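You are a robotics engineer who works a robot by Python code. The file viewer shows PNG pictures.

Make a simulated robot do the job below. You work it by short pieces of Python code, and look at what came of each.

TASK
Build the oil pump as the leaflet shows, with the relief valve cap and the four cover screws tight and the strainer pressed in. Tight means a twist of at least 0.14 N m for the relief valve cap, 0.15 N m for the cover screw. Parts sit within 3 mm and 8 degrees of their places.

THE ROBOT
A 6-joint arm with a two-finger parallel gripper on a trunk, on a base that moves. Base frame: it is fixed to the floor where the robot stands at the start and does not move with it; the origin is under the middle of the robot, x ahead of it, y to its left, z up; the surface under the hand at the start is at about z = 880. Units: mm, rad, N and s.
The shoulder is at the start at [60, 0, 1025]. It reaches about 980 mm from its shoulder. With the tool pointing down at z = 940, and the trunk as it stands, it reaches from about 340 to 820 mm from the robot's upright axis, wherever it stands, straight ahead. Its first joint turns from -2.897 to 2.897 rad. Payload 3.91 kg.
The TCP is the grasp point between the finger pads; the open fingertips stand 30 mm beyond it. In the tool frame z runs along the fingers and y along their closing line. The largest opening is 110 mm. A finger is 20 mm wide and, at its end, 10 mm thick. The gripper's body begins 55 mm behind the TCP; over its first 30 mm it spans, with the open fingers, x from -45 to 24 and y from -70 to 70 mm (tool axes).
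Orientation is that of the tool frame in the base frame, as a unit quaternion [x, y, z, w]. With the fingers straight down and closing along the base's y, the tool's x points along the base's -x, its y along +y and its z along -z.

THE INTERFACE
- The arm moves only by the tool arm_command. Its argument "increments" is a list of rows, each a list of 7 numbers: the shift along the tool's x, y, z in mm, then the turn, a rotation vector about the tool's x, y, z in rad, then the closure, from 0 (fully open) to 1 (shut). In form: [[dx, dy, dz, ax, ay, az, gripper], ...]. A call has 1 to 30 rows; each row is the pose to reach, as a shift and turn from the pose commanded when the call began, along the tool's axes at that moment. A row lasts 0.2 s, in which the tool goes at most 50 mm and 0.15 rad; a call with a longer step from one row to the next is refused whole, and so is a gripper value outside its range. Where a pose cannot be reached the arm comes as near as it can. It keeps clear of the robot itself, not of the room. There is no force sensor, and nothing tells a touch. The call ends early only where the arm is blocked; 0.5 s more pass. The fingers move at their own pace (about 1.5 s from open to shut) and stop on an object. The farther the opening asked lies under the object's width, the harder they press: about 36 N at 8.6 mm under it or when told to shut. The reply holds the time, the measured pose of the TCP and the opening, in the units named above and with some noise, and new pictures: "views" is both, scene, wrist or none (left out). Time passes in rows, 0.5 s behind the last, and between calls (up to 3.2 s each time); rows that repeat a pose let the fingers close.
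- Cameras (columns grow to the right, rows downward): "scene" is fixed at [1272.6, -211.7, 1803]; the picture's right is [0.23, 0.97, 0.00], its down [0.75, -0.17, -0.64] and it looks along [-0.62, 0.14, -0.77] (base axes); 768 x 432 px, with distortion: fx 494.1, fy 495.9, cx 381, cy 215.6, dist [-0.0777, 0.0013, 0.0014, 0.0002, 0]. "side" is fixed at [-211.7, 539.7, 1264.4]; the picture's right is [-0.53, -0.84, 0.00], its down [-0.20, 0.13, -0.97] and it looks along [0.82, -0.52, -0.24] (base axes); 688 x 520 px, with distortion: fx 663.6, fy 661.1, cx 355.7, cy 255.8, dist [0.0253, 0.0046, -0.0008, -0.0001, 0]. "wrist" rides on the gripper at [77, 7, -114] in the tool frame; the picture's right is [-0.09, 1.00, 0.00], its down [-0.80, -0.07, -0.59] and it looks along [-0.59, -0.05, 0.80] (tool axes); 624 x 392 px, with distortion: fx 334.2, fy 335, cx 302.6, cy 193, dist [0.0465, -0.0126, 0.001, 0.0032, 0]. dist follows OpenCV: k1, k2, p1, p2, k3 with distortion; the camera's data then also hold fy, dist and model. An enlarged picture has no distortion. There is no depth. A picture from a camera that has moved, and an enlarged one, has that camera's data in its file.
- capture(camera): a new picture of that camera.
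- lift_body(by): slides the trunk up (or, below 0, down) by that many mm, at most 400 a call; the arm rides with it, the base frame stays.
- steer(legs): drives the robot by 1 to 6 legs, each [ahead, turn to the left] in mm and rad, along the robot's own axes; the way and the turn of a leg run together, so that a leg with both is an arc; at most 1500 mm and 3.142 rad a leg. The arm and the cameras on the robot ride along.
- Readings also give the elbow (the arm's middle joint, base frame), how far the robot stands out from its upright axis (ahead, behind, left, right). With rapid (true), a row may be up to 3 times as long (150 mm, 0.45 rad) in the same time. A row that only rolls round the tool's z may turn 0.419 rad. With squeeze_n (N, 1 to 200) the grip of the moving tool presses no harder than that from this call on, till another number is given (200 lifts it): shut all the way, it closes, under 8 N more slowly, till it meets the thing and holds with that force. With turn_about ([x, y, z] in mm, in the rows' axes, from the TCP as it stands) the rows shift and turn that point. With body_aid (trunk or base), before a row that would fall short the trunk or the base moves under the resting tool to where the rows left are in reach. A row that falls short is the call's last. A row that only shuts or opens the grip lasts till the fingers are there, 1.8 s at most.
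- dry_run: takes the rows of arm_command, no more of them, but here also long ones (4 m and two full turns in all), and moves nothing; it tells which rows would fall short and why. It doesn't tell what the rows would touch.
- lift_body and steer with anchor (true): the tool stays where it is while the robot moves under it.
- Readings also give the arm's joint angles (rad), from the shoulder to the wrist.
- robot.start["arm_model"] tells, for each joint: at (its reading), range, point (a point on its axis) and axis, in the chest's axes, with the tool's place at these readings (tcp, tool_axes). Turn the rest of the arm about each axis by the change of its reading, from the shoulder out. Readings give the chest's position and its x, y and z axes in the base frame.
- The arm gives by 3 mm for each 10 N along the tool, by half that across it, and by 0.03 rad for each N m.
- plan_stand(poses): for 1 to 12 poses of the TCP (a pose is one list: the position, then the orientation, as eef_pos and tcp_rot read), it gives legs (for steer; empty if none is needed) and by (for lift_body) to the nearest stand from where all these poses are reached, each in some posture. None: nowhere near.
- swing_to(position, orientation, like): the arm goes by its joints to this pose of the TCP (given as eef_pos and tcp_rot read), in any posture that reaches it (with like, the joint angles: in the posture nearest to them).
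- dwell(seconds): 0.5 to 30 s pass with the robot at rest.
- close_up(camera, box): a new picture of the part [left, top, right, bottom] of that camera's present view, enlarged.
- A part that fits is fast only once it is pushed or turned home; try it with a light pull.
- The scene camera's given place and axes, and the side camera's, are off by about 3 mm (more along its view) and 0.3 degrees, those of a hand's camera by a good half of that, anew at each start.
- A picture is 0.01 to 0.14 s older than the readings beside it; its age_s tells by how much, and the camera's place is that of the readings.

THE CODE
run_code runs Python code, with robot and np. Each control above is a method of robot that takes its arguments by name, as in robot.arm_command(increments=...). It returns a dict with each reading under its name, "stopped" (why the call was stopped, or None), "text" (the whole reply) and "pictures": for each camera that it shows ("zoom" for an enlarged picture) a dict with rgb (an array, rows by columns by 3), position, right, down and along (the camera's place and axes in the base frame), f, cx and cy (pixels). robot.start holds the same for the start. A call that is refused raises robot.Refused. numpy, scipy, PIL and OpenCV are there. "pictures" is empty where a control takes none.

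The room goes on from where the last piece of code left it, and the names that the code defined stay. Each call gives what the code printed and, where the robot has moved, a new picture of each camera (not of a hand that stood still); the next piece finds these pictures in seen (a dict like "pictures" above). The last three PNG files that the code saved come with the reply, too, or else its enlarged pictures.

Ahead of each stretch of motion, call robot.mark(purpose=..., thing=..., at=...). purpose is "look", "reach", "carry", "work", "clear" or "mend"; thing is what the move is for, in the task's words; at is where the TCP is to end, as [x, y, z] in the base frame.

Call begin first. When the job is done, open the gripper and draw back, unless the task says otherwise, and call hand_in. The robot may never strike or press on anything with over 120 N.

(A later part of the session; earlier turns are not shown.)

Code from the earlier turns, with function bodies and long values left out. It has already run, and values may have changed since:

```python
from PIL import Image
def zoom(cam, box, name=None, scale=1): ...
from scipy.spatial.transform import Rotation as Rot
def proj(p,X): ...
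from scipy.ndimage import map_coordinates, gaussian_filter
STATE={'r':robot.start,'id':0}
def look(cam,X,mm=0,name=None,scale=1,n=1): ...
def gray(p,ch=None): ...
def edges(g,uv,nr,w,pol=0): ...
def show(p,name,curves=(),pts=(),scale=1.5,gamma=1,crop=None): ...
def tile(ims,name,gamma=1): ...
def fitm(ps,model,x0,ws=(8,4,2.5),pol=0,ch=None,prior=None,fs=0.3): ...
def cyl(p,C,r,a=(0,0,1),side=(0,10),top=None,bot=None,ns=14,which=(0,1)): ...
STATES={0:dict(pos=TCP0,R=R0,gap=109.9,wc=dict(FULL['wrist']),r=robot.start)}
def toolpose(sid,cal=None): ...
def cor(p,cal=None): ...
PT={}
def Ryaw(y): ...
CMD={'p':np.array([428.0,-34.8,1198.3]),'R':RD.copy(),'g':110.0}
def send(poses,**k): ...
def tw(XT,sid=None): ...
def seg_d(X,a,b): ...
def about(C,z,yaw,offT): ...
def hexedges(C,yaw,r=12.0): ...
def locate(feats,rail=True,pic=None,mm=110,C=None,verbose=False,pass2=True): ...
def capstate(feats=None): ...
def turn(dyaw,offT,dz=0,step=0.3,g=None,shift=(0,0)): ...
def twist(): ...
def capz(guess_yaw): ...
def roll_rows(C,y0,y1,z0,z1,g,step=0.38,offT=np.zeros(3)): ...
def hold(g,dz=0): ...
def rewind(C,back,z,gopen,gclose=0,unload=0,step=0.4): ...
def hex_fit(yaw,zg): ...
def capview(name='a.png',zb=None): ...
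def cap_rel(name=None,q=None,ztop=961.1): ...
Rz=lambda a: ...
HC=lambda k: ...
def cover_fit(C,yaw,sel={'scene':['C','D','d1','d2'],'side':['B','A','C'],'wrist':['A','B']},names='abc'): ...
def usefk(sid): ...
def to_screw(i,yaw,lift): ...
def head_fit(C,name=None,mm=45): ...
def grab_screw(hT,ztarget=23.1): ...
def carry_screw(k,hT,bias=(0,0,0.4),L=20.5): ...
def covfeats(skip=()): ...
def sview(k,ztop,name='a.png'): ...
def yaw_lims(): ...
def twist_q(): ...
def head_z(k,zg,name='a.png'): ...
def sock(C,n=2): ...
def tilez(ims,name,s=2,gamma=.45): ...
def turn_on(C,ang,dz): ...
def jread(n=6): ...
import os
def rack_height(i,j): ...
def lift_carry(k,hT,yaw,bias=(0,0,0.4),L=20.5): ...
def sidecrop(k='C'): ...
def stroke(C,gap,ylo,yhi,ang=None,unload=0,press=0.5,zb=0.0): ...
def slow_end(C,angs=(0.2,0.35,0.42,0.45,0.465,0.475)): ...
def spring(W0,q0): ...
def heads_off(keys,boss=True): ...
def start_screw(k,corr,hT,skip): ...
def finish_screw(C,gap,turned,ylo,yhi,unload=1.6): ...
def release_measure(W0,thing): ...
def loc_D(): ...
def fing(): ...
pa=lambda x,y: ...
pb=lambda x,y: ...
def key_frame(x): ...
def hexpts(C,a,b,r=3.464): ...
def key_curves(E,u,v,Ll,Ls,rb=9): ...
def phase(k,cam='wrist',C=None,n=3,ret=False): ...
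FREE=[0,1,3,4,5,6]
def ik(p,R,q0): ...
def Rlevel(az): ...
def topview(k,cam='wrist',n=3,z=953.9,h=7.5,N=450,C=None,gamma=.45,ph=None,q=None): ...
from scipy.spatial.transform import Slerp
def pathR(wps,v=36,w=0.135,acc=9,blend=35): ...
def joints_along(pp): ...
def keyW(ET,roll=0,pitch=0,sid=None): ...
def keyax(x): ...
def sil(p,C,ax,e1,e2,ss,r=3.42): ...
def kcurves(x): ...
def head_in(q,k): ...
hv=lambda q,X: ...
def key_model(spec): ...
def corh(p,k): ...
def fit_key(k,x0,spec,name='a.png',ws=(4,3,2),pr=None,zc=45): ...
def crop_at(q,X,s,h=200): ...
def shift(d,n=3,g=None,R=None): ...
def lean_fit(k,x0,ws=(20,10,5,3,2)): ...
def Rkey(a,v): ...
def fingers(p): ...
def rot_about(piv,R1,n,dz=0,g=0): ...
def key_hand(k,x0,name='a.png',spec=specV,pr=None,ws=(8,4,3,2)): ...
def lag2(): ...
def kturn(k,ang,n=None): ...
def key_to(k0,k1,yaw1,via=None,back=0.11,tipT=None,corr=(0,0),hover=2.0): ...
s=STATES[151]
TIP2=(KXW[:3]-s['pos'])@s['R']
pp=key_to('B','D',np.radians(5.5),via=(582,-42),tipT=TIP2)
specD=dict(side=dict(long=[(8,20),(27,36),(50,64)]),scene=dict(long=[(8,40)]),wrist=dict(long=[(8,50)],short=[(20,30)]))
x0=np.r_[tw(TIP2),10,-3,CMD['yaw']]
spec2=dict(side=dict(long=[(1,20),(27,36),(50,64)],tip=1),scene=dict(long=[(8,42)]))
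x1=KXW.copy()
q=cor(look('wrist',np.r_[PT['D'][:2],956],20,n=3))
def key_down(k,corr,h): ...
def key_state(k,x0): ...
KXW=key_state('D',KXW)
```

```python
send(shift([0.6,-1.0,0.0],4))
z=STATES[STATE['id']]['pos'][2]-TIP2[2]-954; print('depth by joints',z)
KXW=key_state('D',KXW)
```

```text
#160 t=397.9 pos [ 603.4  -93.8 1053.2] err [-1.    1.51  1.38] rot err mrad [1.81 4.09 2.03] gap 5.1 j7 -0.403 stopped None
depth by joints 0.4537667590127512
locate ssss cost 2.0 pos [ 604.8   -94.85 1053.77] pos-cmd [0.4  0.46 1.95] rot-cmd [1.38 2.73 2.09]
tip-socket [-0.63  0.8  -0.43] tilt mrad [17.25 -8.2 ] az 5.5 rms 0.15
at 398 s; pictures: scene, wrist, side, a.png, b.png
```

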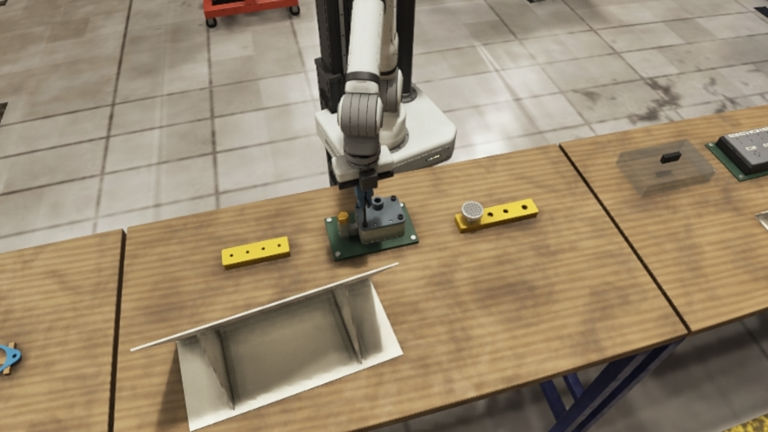

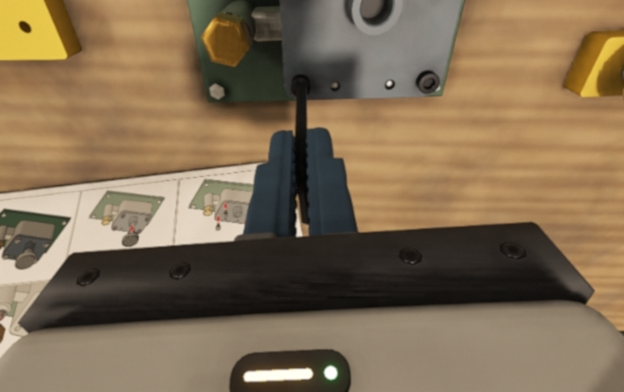

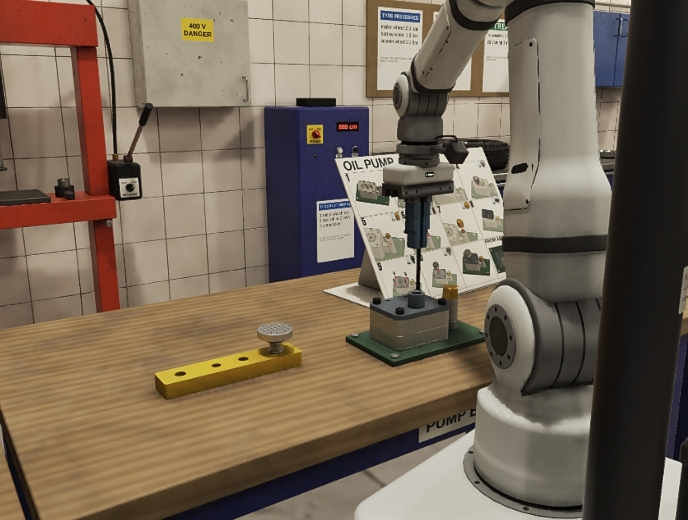

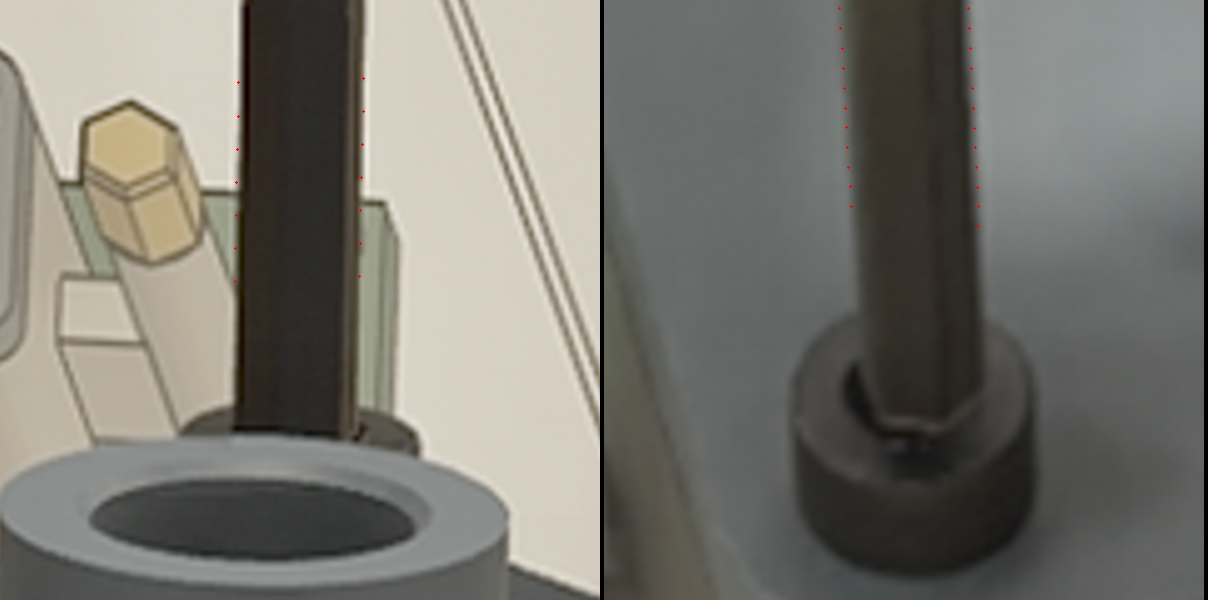

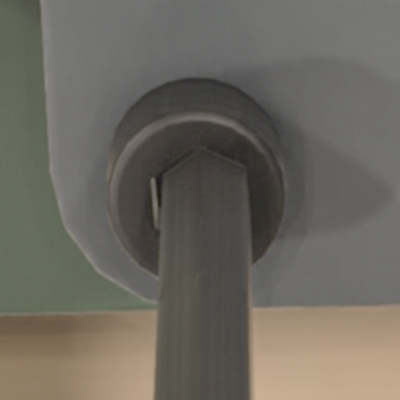

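```python
send([hold(0,d) for d in (0.7,1.3,1.3,0.5,-0.6)])
z=STATES[STATE['id']]['pos'][2]-TIP2[2]-954; print('depth by joints',z)
KXW=key_state('D',KXW)
```

```text
#161 t=399.3 pos [ 603.1  -95.1 1051.2] err [-1.3   0.21 -0.02] rot err mrad [-4.09  1.81  4.02] gap 5.1 j7 -0.401 stopped None
depth by joints -1.4993425813197518
locate ssss cost 1.8 pos [ 605.12  -95.13 1051.7 ] pos-cmd [0.72 0.18 0.48] rot-cmd [-2.56 -0.98  2.42]
tip-socket [-0.12  0.02 -2.53] tilt mrad [13.91 -2.  ] az 5.5 rms 0.14
at 399 s; pictures: scene, wrist, side, a.png, b.png
```

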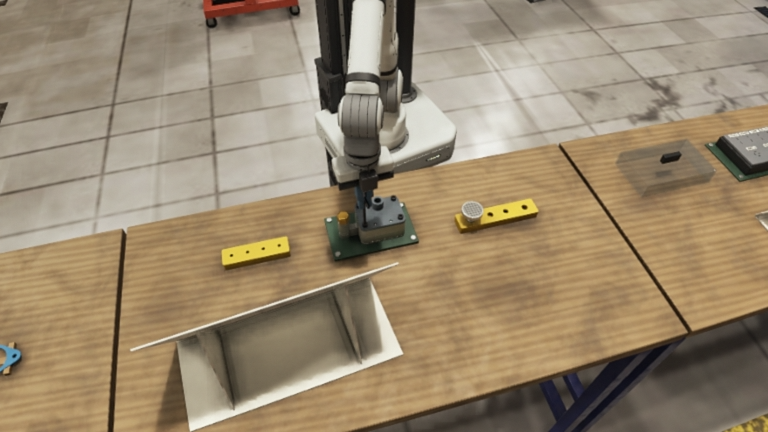

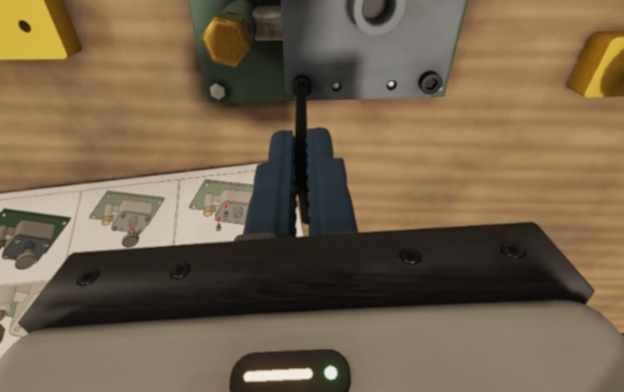

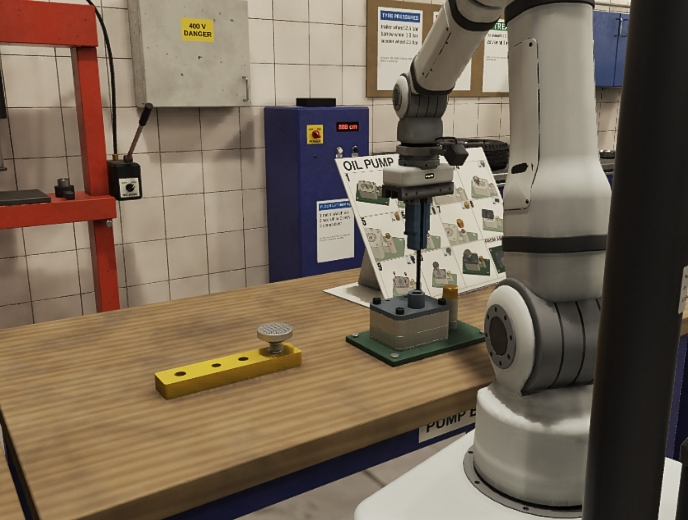

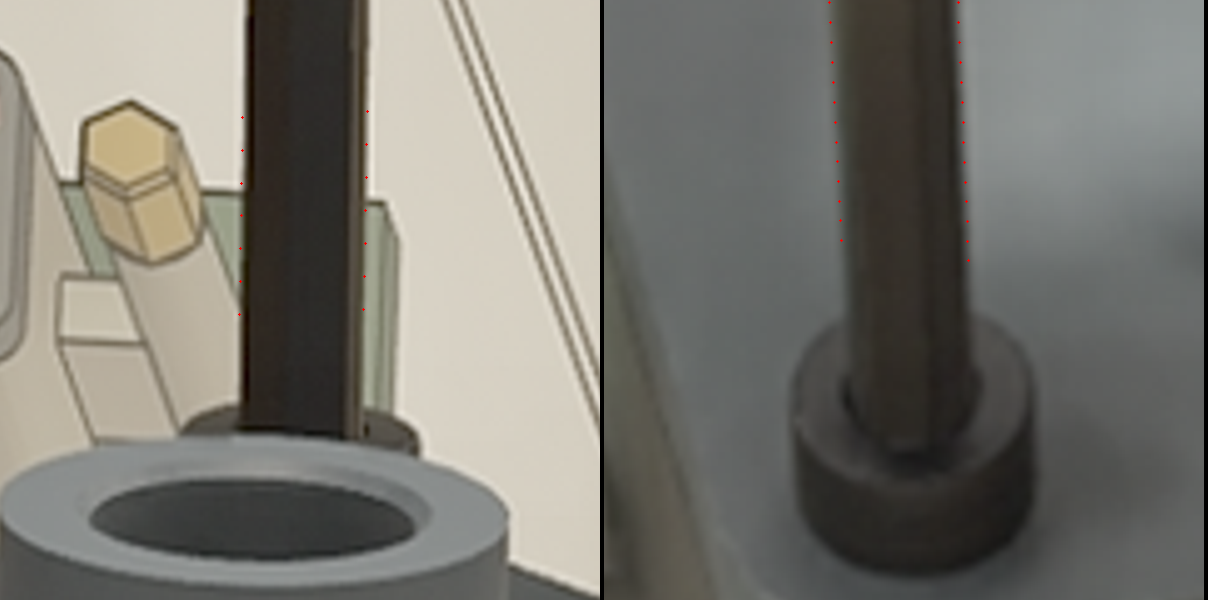

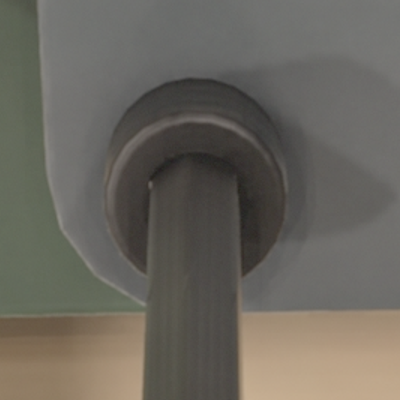

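```python
def tighten(k,down,angs=(0.28,0.14),stop=18):
    pre=shift([0,0,-down],2); keep=dict(CMD); q=pre[-1]; CMD.update(p=q[0])
    tipc=(np.r_[PT[k][:2],949.1]-CMD['p'])@CMD['R']
    pp=pre+rot_about(np.r_[PT[k][:2],951.5],Rot.from_euler('z',-angs[0]).as_matrix()@CMD['R'],max(2,int(np.ceil(angs[0]/0.06)))); CMD.update(keep)
    send(pp); L=[lag2()]; print('   lag %.1f'%L[-1])
    for a_ in angs[1:]:
        if L[-1]>stop: break
        L.append(kturn(k,a_))
    return tipc,L
tipc,L=tighten('D',3.0); print(tipc,L)
assert max(L)>10.5
TIPC=np.r_[tipc[:2],TIP2[2]]
pp=key_to('D','A',np.radians(7.5),tipT=TIPC,hover=1.0); print(len(pp))
send(pp)
locate([],rail=True)
x0=np.r_[tw(TIP2),13,-1,CMD['yaw']]
KXW=fit_key('A',x0,spec2,pr=lambda x:[(x[5]-CMD['yaw'])*300],ws=(7,4,3,2))
tile([topview('D','scene',10,gamma=.8)],'b.png')
q=cor(look('wrist',np.r_[PT['A'][:2],956],20,n=3)); show(q,'c.png',gamma=.45,crop=crop_at(q,np.r_[PT['A'][:2],956],1.5,200));
```

```text
#162 t=401.1 pos [ 604.3  -96.3 1047.8] err [ 0.17  0.47 -0.42] rot err mrad [-3.98  0.37  9.75] gap 5.5 j7 -0.129 stopped None
   lag 8.4
#163 t=402.2 pos [ 603.3  -96.6 1049.1] err [-0.54  0.86  0.88] rot err mrad [-8.22 -0.68 10.8 ] gap 5.6 j7 0.01 stopped None
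   turned to -0.324 lag 10.5
[ 5.28  0.75 99.12] [np.float64(8.369884447161635), np.float64(10.472644560621408)]
Traceback (most recent call last):
  File "code139", line 11, in <module>
    assert max(L)>10.5
           ^^^^^^^^^^^
AssertionError
at 402 s; pictures: scene, wrist, side
```

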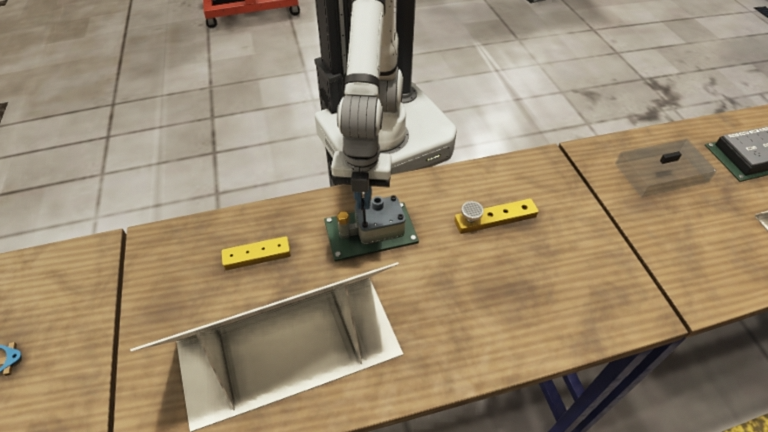

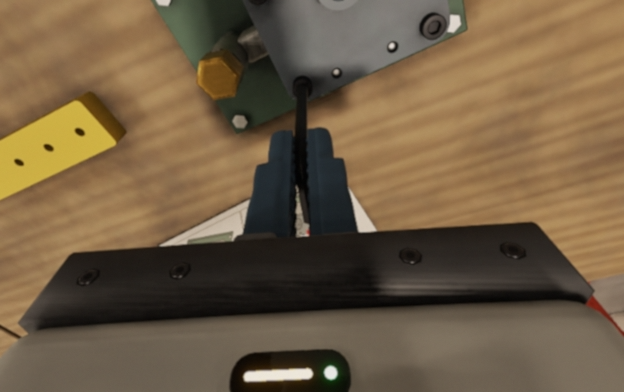

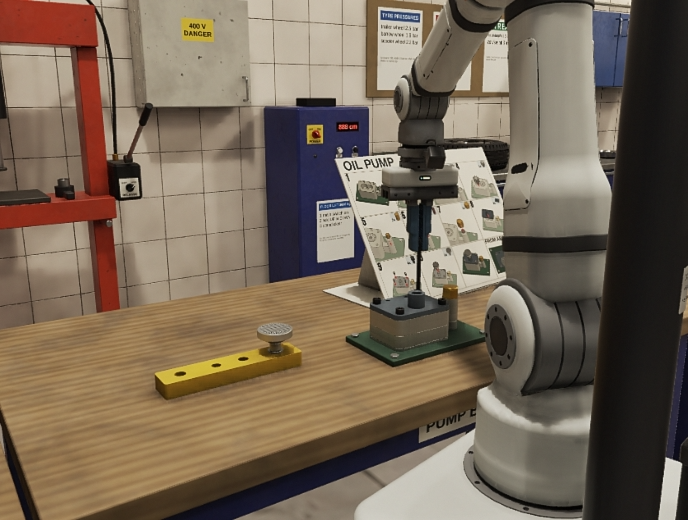

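```python
for i in range(3):
    l=kturn('D',0.1)
    if l>13.5: break
```

```text
#164 t=403.0 pos [ 602.9  -97.  1049.2] err [-0.68  0.92  0.98] rot err mrad [-2.38 -1.53 11.18] gap 5.6 j7 0.103 stopped None
   turned to -0.424 lag 11.6
#165 t=403.8 pos [ 602.2  -98.  1049.3] err [-1.07  0.36  1.08] rot err mrad [-4.9  -2.83 12.21] gap 5.6 j7 0.206 stopped None
   turned to -0.524 lag 11.1
#166 t=404.6 pos [ 601.9  -98.4 1049.3] err [-1.02  0.36  1.08] rot err mrad [-6.33 -0.06 10.24] gap 5.4 j7 0.304 stopped None
   turned to -0.624 lag 10.7
at 405 s; pictures: scene, wrist, side
```

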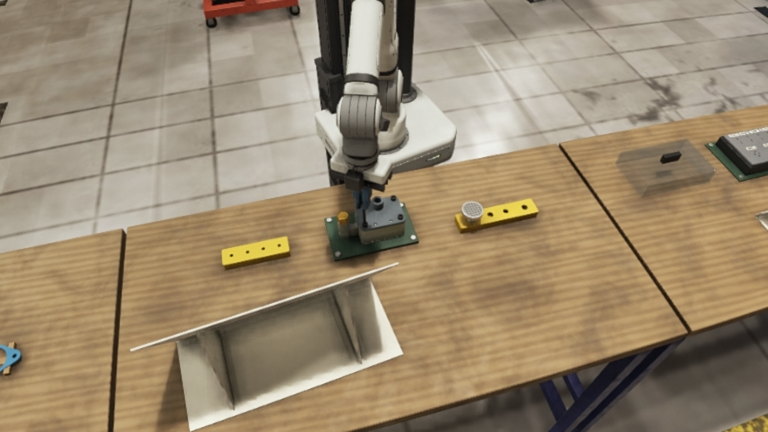

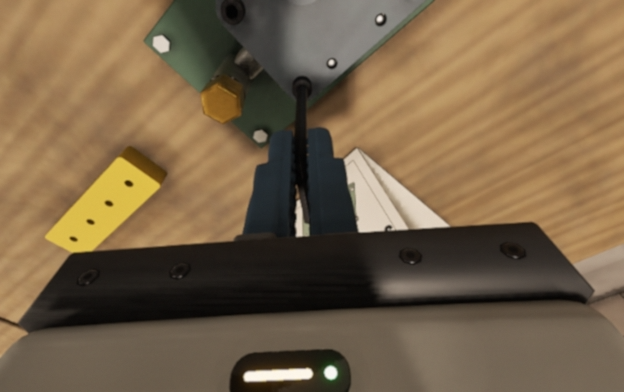

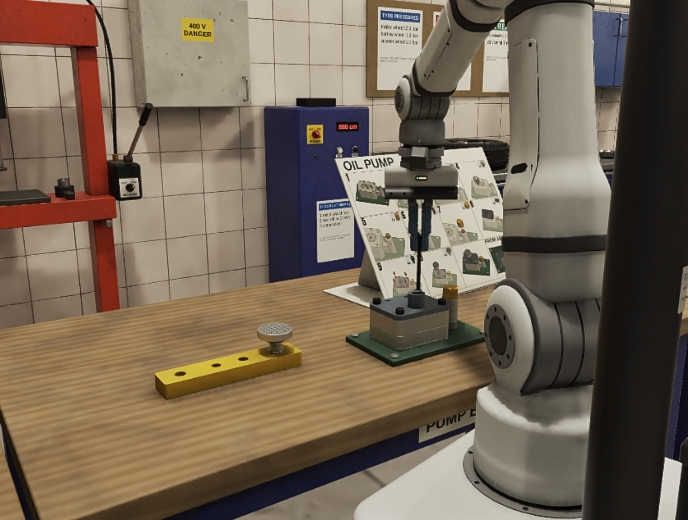

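```python
q=cor(look('wrist',np.r_[PT['D'][:2],956],20,n=6)); a_=np.array(show(q,None,gamma=.4,scale=3,crop=crop_at(q,np.r_[PT['D'][:2],955],3,300)))
q2=corh(look('scene',np.r_[PT['D'][:2],956],n=10),'D'); b_=np.array(show(q2,None,gamma=.5,scale=10,crop=crop_at(q2,np.r_[PT['D'][:2],953],10,300)))
tile([a_,b_],'a.png')
for k in range(151,167):
    s=STATES[k]; r=s['r']; qc,e=ik(s['cmd']['p'],s['cmd']['R'],r['joint angles']); print(k,'yaw %.3f'%s['cmd']['yaw'],((np.array(r['joint angles'])-qc)*1e3)[FREE].round(1))
```

```text
151 yaw -0.272 [-5.1  2.5 -5.1 -2.3  2.   4.3]
152 yaw -0.392 [-7.1 -0.2 -1.4 -7.3 -0.   1.3]
153 yaw -0.472 [-6.4  1.1 -3.7 -5.3  2.  -3.4]
154 yaw -0.532 [-5.3  1.4 -2.  -3.3  1.9 -5.4]
155 yaw -0.592 [-8.3 -1.2 -0.4 -9.3 -0.1 -1.5]
156 yaw -0.652 [-9.2  2.2 -4.7 -9.3  1.9  0.4]
157 yaw -0.712 [-8.   1.6 -3.2 -9.3  3.9 -0.7]
158 yaw 0.096 [-3.1  1.7 -5.9 -3.3  4.5  2.9]
159 yaw 0.096 [-4.9 -1.4 -5.8 -3.3  6.5  5.7]
160 yaw 0.096 [-3.8  0.6 -8.4 -0.3 11.1  2.6]
161 yaw 0.096 [-4.8 -0.1 -4.3 -3.3  2.7  4.6]
162 yaw -0.184 [-5.5 -1.  -3.6 -3.3  2.   0.3]
163 yaw -0.324 [-7.4 -0.9 -4.8 -7.3  2.   1.2]
164 yaw -0.424 [-5.7 -1.7 -4.1 -3.3  0.1 -4.5]
165 yaw -0.524 [-7.  -1.3 -2.5 -5.3  0.1 -0.2]
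166 yaw -0.624 [-6.2 -0.8 -3.1 -7.3  2.2 -1. ]
at 405 s; pictures: a.png
```

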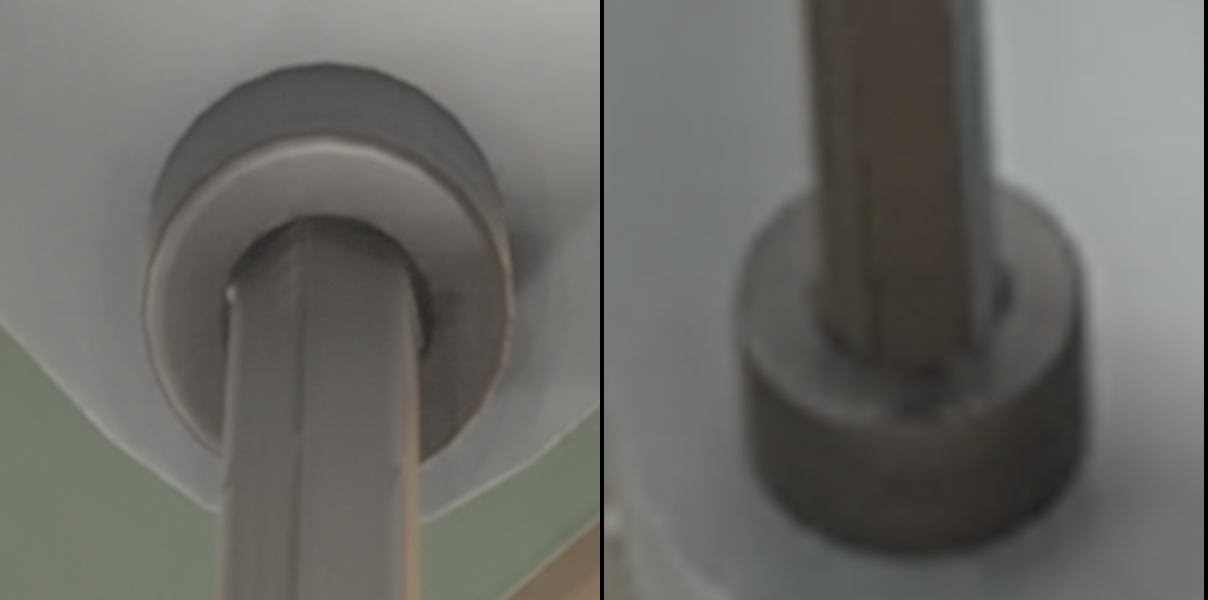

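```python
for i in range(8):
    l=kturn('D',0.12,3)
    if l>17.5 or l<6: break
```

```text
#167 t=405.4 pos [ 601.8  -99.  1048.1] err [-0.65  0.19 -0.12] rot err mrad [-4.45 -0.41  9.37] gap 5.4 j7 0.421 stopped None
   turned to -0.744 lag 8.7
#168 t=406.3 pos [ 601.4  -99.2 1048.1] err [-0.53  0.37 -0.12] rot err mrad [-5.45  2.51  5.62] gap 5.8 j7 0.546 stopped None
   turned to -0.864 lag 6.4
#169 t=407.3 pos [ 602.1  -98.8 1049.3] err [0.73 1.08 1.08] rot err mrad [-2.58  3.65  3.03] gap 6.0 j7 0.67 stopped None
   turned to -0.984 lag 3.1
at 407 s; pictures: scene, wrist, side
```

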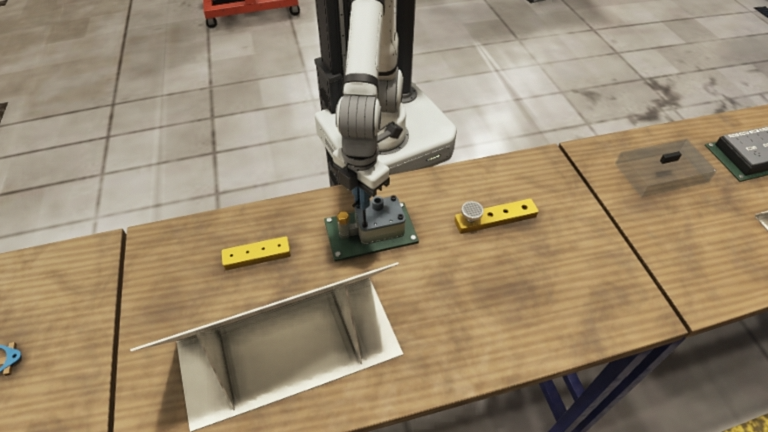

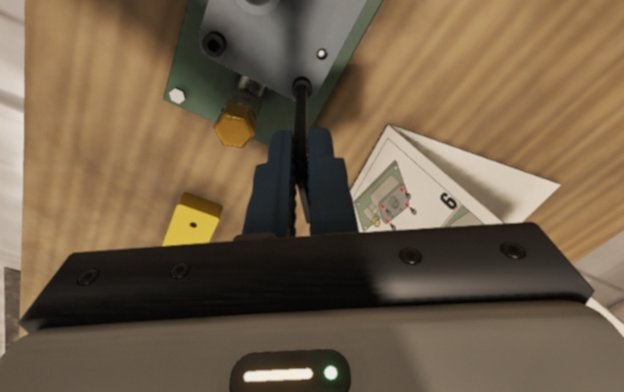

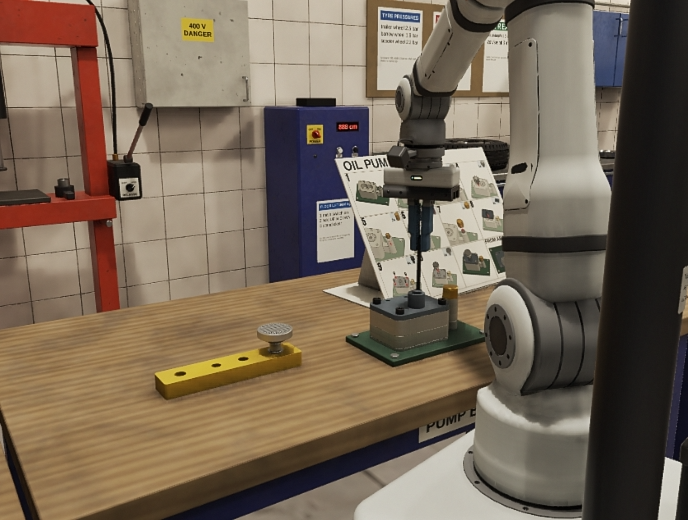

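```python
q=cor(look('wrist',np.r_[PT['D'][:2],956],20,n=6)); a_=np.array(show(q,None,gamma=.4,scale=3,crop=crop_at(q,np.r_[PT['D'][:2],955],3,300)))
q2=corh(look('scene',np.r_[PT['D'][:2],956],n=10),'D'); b_=np.array(show(q2,None,gamma=.5,scale=10,crop=crop_at(q2,np.r_[PT['D'][:2],953],10,300)))
tile([a_,b_],'a.png')
locate([],rail=True)
x0=np.r_[PT['D'][:2],949.1,10,0,CMD['yaw']]
q=cor(look('wrist',np.r_[PT['D'][:2],1035],55,n=3)); show(q,'b.png',kcurves(x0),gamma=.45)
q=corh(look('side',np.r_[PT['D'][:2],1000],n=3),'D'); show(q,'c.png',kcurves(x0),gamma=.5)
```

```text
locate ssss cost 3.2 pos [ 602.62  -99.75 1049.07] pos-cmd [1.25 0.13 0.85] rot-cmd [-5.08  2.76  2.84]
at 407 s; pictures: a.png, b.png, c.png
```

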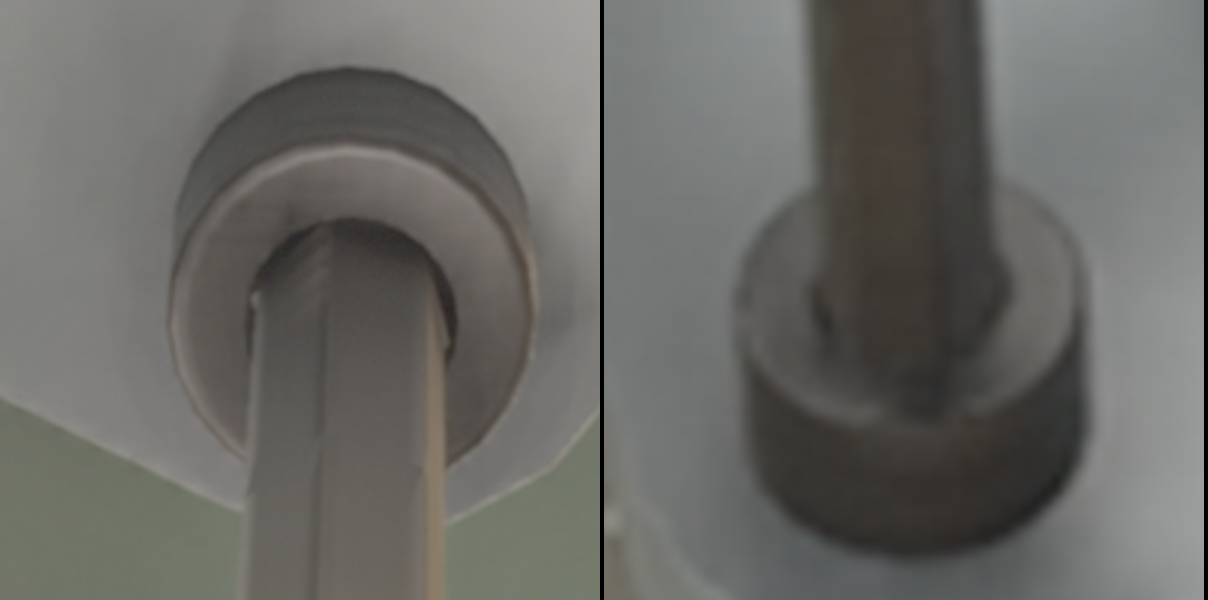

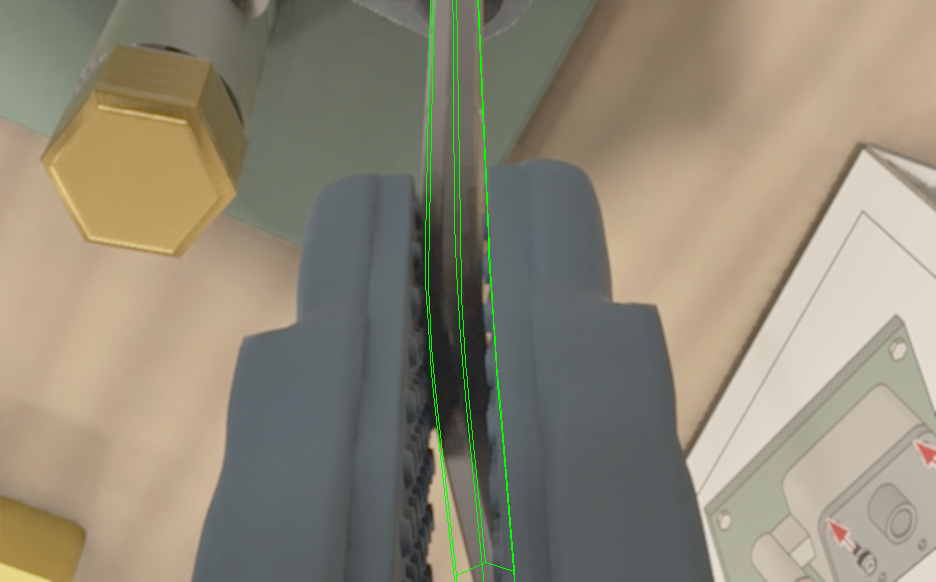

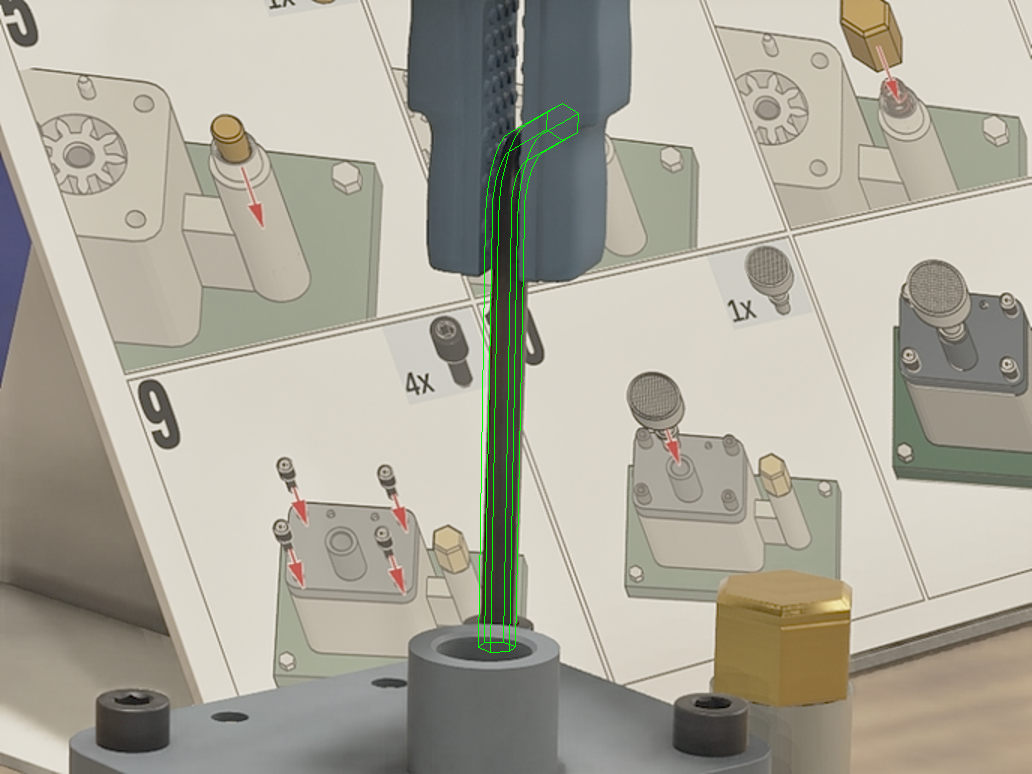

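```python
import glob
fs=sorted(glob.glob('pics/*.png'),key=lambda f:int(os.path.basename(f).split('_')[0]) if os.path.basename(f).split('_')[0].isdigit() else -1)
print([os.path.basename(f) for f in fs[-60:]])
def facets(q,k,z=946.15,r=6.5,arc=(-62,62),pol=0):
    C=np.r_[PT[k][:2],954.0]; m=lambda x,p: cyl(p,[x[0],x[1],954.0],6.45,side=(1,7),bot=(8,6.45))
    x,rms,e=fitm([q],m,C[:2],pol=0,ws=(14,6,3,2)); C=np.r_[x,z]; d=hv(q,C); t0=np.arctan2(d[1],d[0])
    th=t0+np.radians(np.linspace(*arc,249)); E=np.stack([np.cos(th),np.sin(th),0*th],1)
    uv=proj(q,C+r*E); nr=proj(q,C+(r+0.1)*E)-uv; sc=np.linalg.norm(nr,axis=1)*10; nr/=np.linalg.norm(nr,axis=1)[:,None]
    e,st=edges(gaussian_filter(gray(q,None),0.6),uv,nr,3,1); dr=((e-uv)*nr).sum(1)/sc; dr-=np.polyval(np.polyfit(th-t0,dr,4),th-t0)
    out={N:(dr*np.exp(1j*N*th)).mean()*2 for N in (12,16,18,20,24,32)}
    print({N:('%.3f'%abs(v),'%.1f'%((np.degrees(np.angle(v))/N)%(360/N))) for N,v in out.items()}); return th,dr
qD=cor(look('wrist',np.r_[PT['D'][:2],956],20,n=8)); th,dr=facets(qD,'D')
qA=cor(look('wrist',np.r_[PT['A'][:2],954],20,n=8)); facets(qA,'A');
tile([topview('A',q=qA,gamma=.6),topview('D',q=qD,gamma=.6)],'a.png')
```

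```text
['1332_zoom.png', '1333_zoom.png', '1334_wrist.png', '1335_zoom.png', '1336_zoom.png', '1337_scene.png', '1337_side.png', '1337_wrist.png', '1340_wrist.png', '1340_side.png', '1340_scene.png', '1344_wrist.png', '1344_side.png', '1344_scene.png', '1345_wrist.png', '1346_zoom.png', '1347_zoom.png', '1348_zoom.png', '1349_zoom.png', '1350_zoom.png', '1351_zoom.png', '1352_zoom.png', '1353_zoom.png', '1354_zoom.png', '1355_zoom.png', '1356_zoom.png', '1357_zoom.png', '1358_zoom.png', '1359_zoom.png', '1360_zoom.png', '1361_zoom.png', '1365_scene.png', '1365_wrist.png', '1365_side.png', '1366_wrist.png', '1367_zoom.png', '1368_zoom.png', '1369_zoom.png', '1370_zoom.png', '1371_zoom.png', '1372_zoom.png', '1373_zoom.png', '1374_zoom.png', '1375_zoom.png', '1376_zoom.png', '1377_zoom.png', '1378_zoom.png', '1379_zoom.png', '1380_zoom.png', '1381_zoom.png', '1382_zoom.png', '1383_zoom.png', '1384_zoom.png', '1385_wrist.png', '1386_zoom.png', '1387_zoom.png', '1388_zoom.png', '1389_zoom.png', '1390_zoom.png', '1391_zoom.png']
{12: ('0.002', '15.9'), 16: ('0.001', '12.6'), 18: ('0.003', '9.5'), 20: ('0.005', '3.8'), 24: ('0.019', '15.0'), 32: ('0.001', '8.1')}
{12: ('0.004', '1.4'), 16: ('0.001', '5.3'), 18: ('0.003', '15.0'), 20: ('0.002', '3.9'), 24: ('0.020', '7.9'), 32: ('0.002', '2.1')}
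at 407 s; pictures: a.png
```

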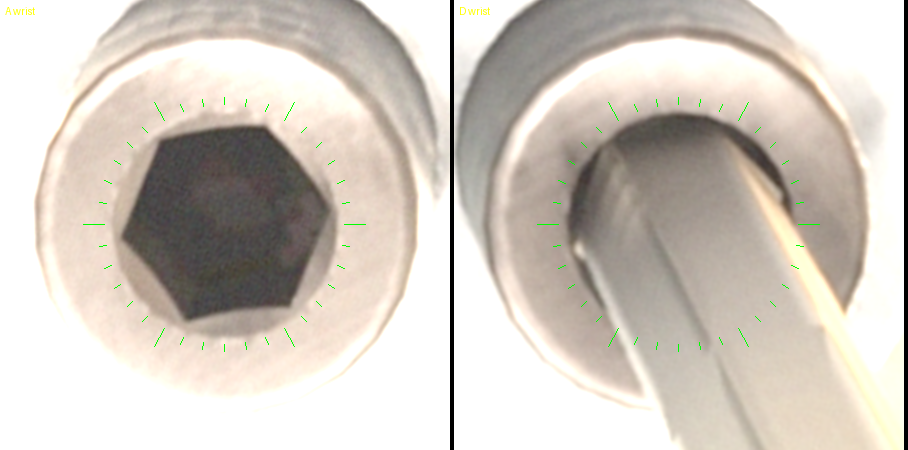

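```python
def headc(q,k,top=True):
    m=lambda x,p: cyl(p,[x[0],x[1],954.1],6.45,side=(1,7),top=(0.3,6.25) if top else None,bot=(8,6.45))
    x,rms,e=fitm([q],m,PT[k][:2],pol=0,ws=(14,6,3,2)); return x
hA=headc(qA,'A'); hD=headc(qD,'D',False)
ang=lambda d:np.arctan2(d[1],d[0])
print(hA-PT['A'][:2],hD-PT['D'][:2])
e=(ang(PT['D'][:2]-PT['A'][:2])-ang(hD-hA))*1e3; t,R=toolpose(STATE['id'])
print('true lag',e+Rot.from_matrix(R@CMD['R'].T).as_rotvec()[2]*1e3)
for k in range(164,170):
    s=STATES[k]; r=s['r']; qc,e=ik(s['cmd']['p'],s['cmd']['R'],r['joint angles']); print(k,'yaw %.3f'%s['cmd']['yaw'],((np.array(r['joint angles'])-qc)*1e3)[FREE].round(1),r['robot x, y, heading'],r['chest position'],r['chest axes'][0])
print(Image.open('pics/1346_zoom.png').info)
ims=[np.array(Image.open('pics/%s_wrist.png'%n).convert('RGB').crop((270,60,340,240)).resize((280,720),Image.BICUBIC)) for n in [os.path.basename(f).split('_')[0] for f in fs if f.endswith('_wrist.png')][-16:]]
print([os.path.basename(f).split('_')[0] for f in fs if f.endswith('_wrist.png')][-16:])
tile(ims[-8:],'a.png',.5)
```

```text
[ 1.07 -0.9 ] [ 0.99 -0.92]
true lag 3.1361474862947585
164 yaw -0.424 [-5.3 -1.7 -4.4 -3.1  0.4 -5. ] [166.7, 10.5, 0.259] [165.5, 9.5, 1025.5] [0.9678, 0.2517, 0.0001]
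165 yaw -0.524 [-6.6 -1.3 -2.8 -5.1  0.5 -0.7] [166.7, 10.5, 0.259] [165.4, 9.4, 1025.6] [0.9678, 0.2517, 0.0002]
166 yaw -0.624 [-5.9 -0.8 -3.4 -7.1  2.6 -1.5] [166.7, 10.5, 0.259] [165.7, 9.6, 1025.5] [0.9678, 0.2517, -0.0002]
167 yaw -0.744 [-3.3 -0.1 -4.3 -3.1  2.7 -3.1] [166.7, 10.5, 0.259] [165.7, 9.8, 1025.5] [0.9678, 0.2517, -0.0002]
168 yaw -0.864 [-6.6  0.8 -5.3 -7.1  4.9  3.2] [166.7, 10.5, 0.259] [165.7, 9.5, 1025.5] [0.9678, 0.2517, -0.0001]
169 yaw -0.984 [-7.8  1.8 -8.5 -7.1  8.1  8.4] [166.7, 10.5, 0.259] [165.7, 9.5, 1025.6] [0.9678, 0.2517, -0.0001]
{}
['1255', '1258', '1279', '1283', '1300', '1303', '1317', '1320', '1334', '1337', '1340', '1344', '1345', '1365', '1366', '1385']
at 407 s; pictures: none, as the robot has not moved
```

```python
ids=[os.path.basename(f).split('_')[0] for f in fs if f.endswith('_wrist.png')]
print(ids[-30:])
sel=['1255','1337','1340','1344','1365']
ims=[np.array(Image.open('pics/%s_wrist.png'%n).convert('RGB').crop((275,70,335,240)).resize((300,850),Image.BICUBIC)).astype(float) for n in sel]
tile([i/np.percentile(i,90)*255 for i in ims],'b.png',.6)
q=cor(look('wrist',np.r_[PT['D'][:2],1040]+CMD['R']@[-14,0,0],25,n=6)); q['rgb']=q['rgb']*2.5; show(q,'c.png',gamma=.6)
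q=corh(look('scene',np.r_[PT['D'][:2],1020],n=4),'D'); show(q,'a.png',kcurves(x0),gamma=.5,scale=3,crop=(800,300,1500,1100));
```

```text
['1126', '1148', '1170', '1194', '1196', '1206', '1207', '1212', '1216', '1221', '1232', '1235', '1242', '1244', '1255', '1258', '1279', '1283', '1300', '1303', '1317', '1320', '1334', '1337', '1340', '1344', '1345', '1365', '1366', '1385']
at 407 s; pictures: b.png, c.png, a.png
```

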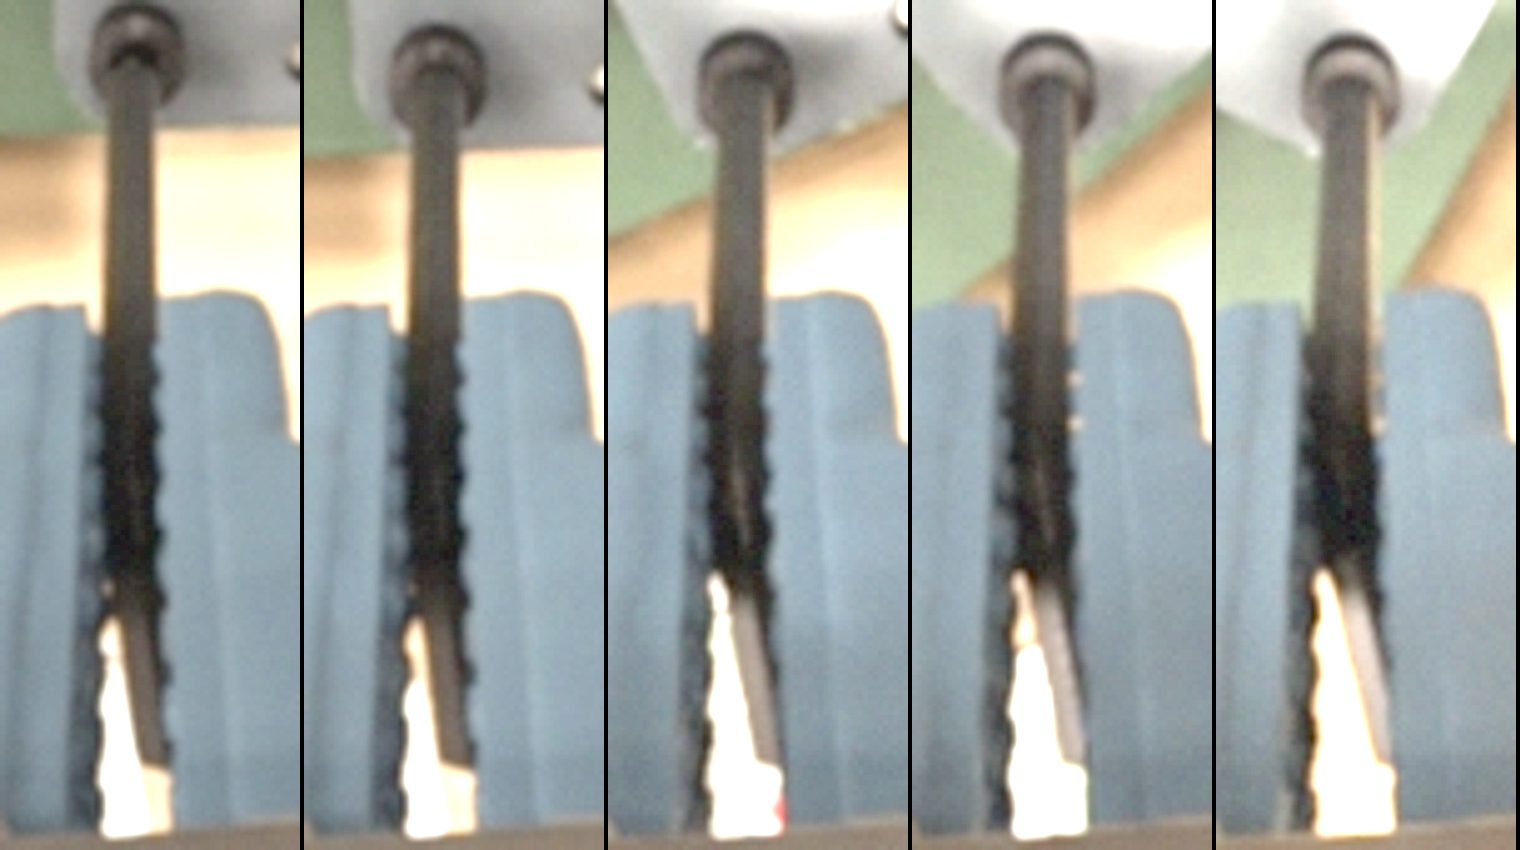

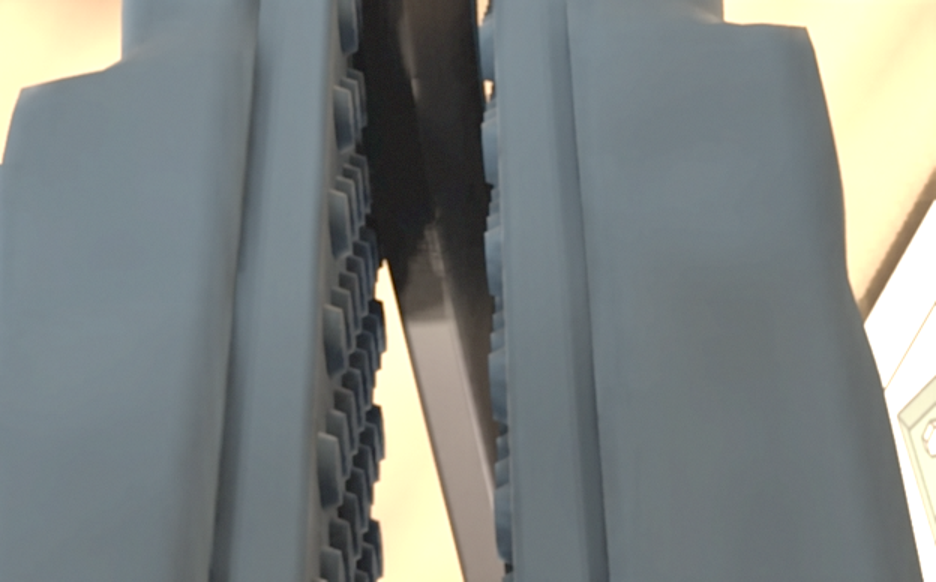

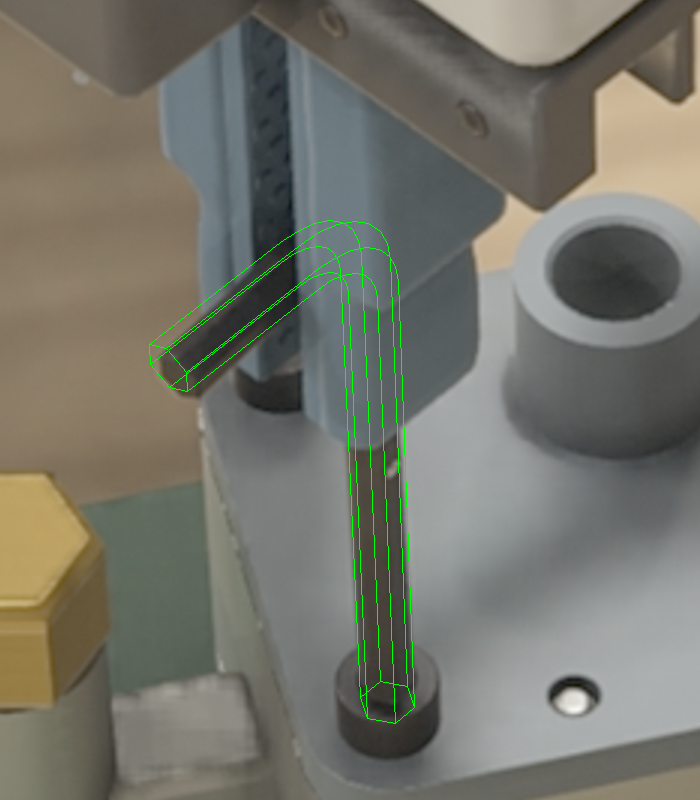

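```python
def twistpic():
    robot.capture(camera='wrist'); p=np.mean([zoom('wrist',[253,165,357,230])['rgb'].astype(float) for i in range(3)],0); p=p[:,220:400]; return p/np.percentile(p,80)*200
TP=[twistpic()]
for a_ in (-0.03,-0.06):
    kturn('D',a_,2); TP.append(twistpic())
tilez(TP,'a.png',2,.7)
```

```text
#170 t=407.9 pos [ 602.   -98.9 1049.3] err [0.49 0.91 1.08] rot err mrad [-0.86  2.69 -6.38] gap 6.0 j7 0.644 stopped None
   turned to -0.954 lag -6.5
#171 t=408.5 pos [ 602.1  -99.  1049.3] err [0.31 0.65 1.08] rot err mrad [  4.4    4.54 -14.51] gap 5.7 j7 0.588 stopped None
   turned to -0.894 lag -14.9
at 408 s; pictures: scene, wrist, side, a.png
```

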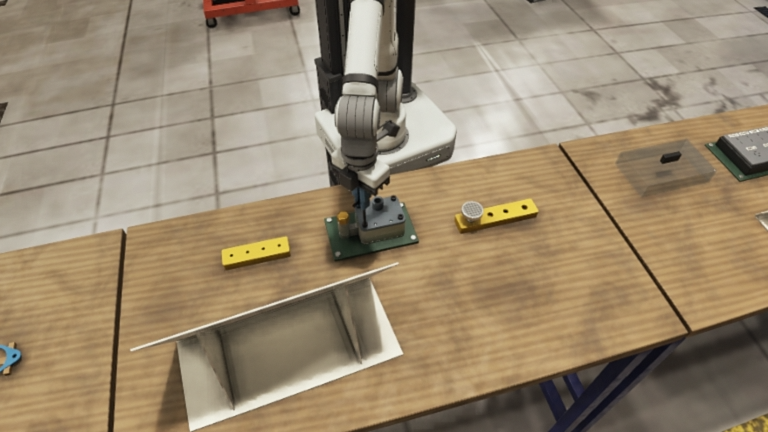

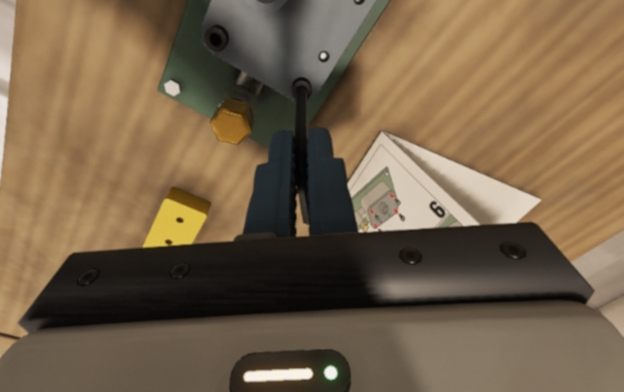

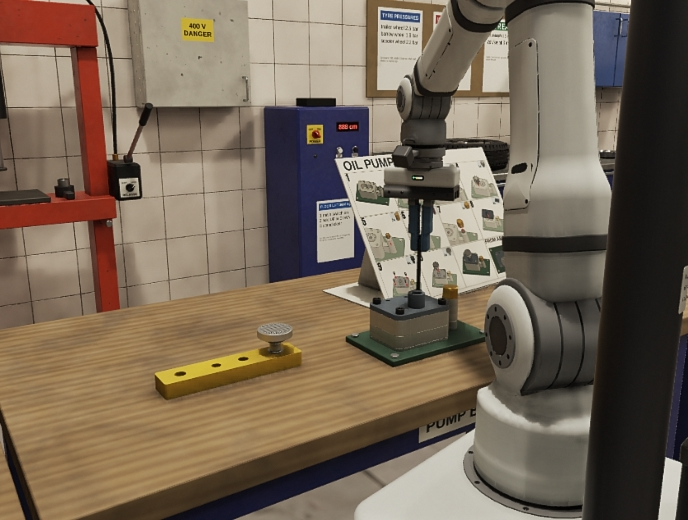

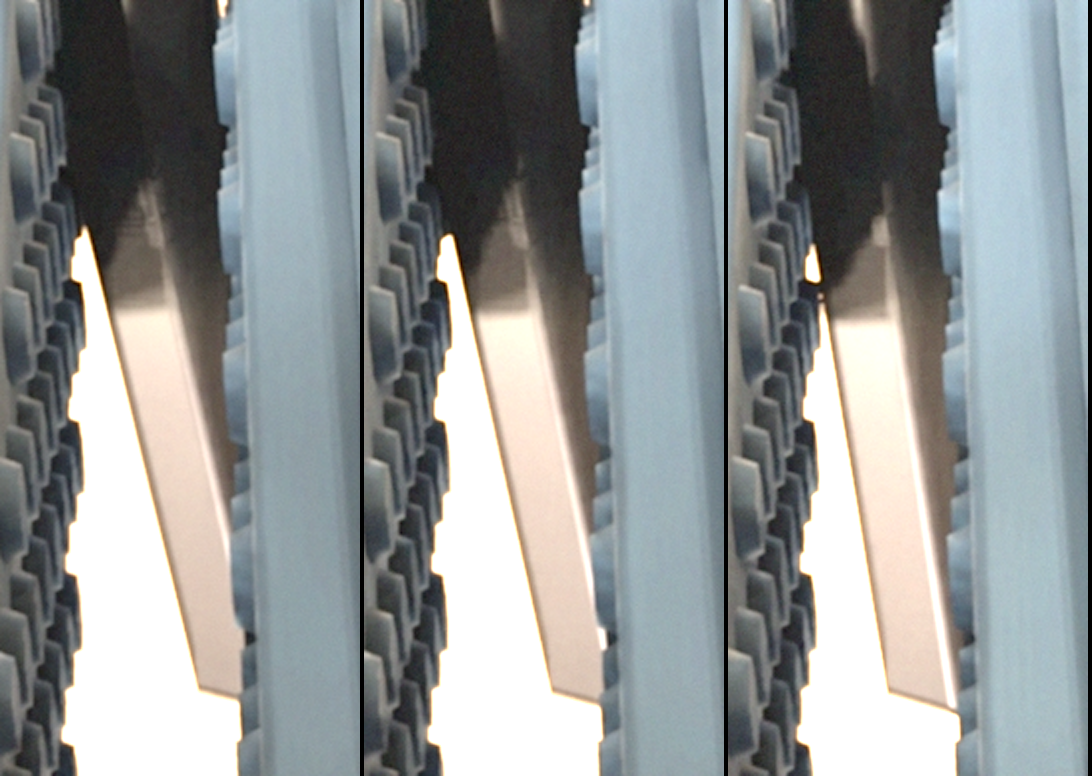

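```python
TIPC=np.r_[5.6,0.6,TIP2[2]]
pp=key_to('D','A',np.radians(7.7),tipT=TIPC,hover=1.2,back=0.07); print(len(pp))
send(pp)
locate([],rail=True)
x0=np.r_[tw(TIP2),13,-1,CMD['yaw']]
KXW=fit_key('A',x0,spec2,pr=lambda x:[(x[5]-CMD['yaw'])*300],ws=(7,4,3,2))
tile([topview('D','scene',10,gamma=.8)],'b.png')
q=cor(look('wrist',np.r_[PT['A'][:2],956],20,n=3)); show(q,'c.png',gamma=.45,crop=crop_at(q,np.r_[PT['A'][:2],956],1.5,200));
```

```text
20
#172 t=412.8 pos [ 547.4  -95.8 1055.3] err [ 0.64  1.02 -0.12] rot err mrad [-2.   -0.13 -4.31] gap 5.3 j7 -0.49 stopped None
locate ssss cost 1.5 pos [ 547.77  -96.4  1055.46] pos-cmd [1.   0.42 0.04] rot-cmd [-0.42 -1.58 -2.45]
tip-socket [ 1.6   0.46 -1.01] tilt mrad [ 4.74 -5.7 ] az 7.7 rms 0.15
at 413 s; pictures: scene, wrist, side, a.png, b.png, c.png
```

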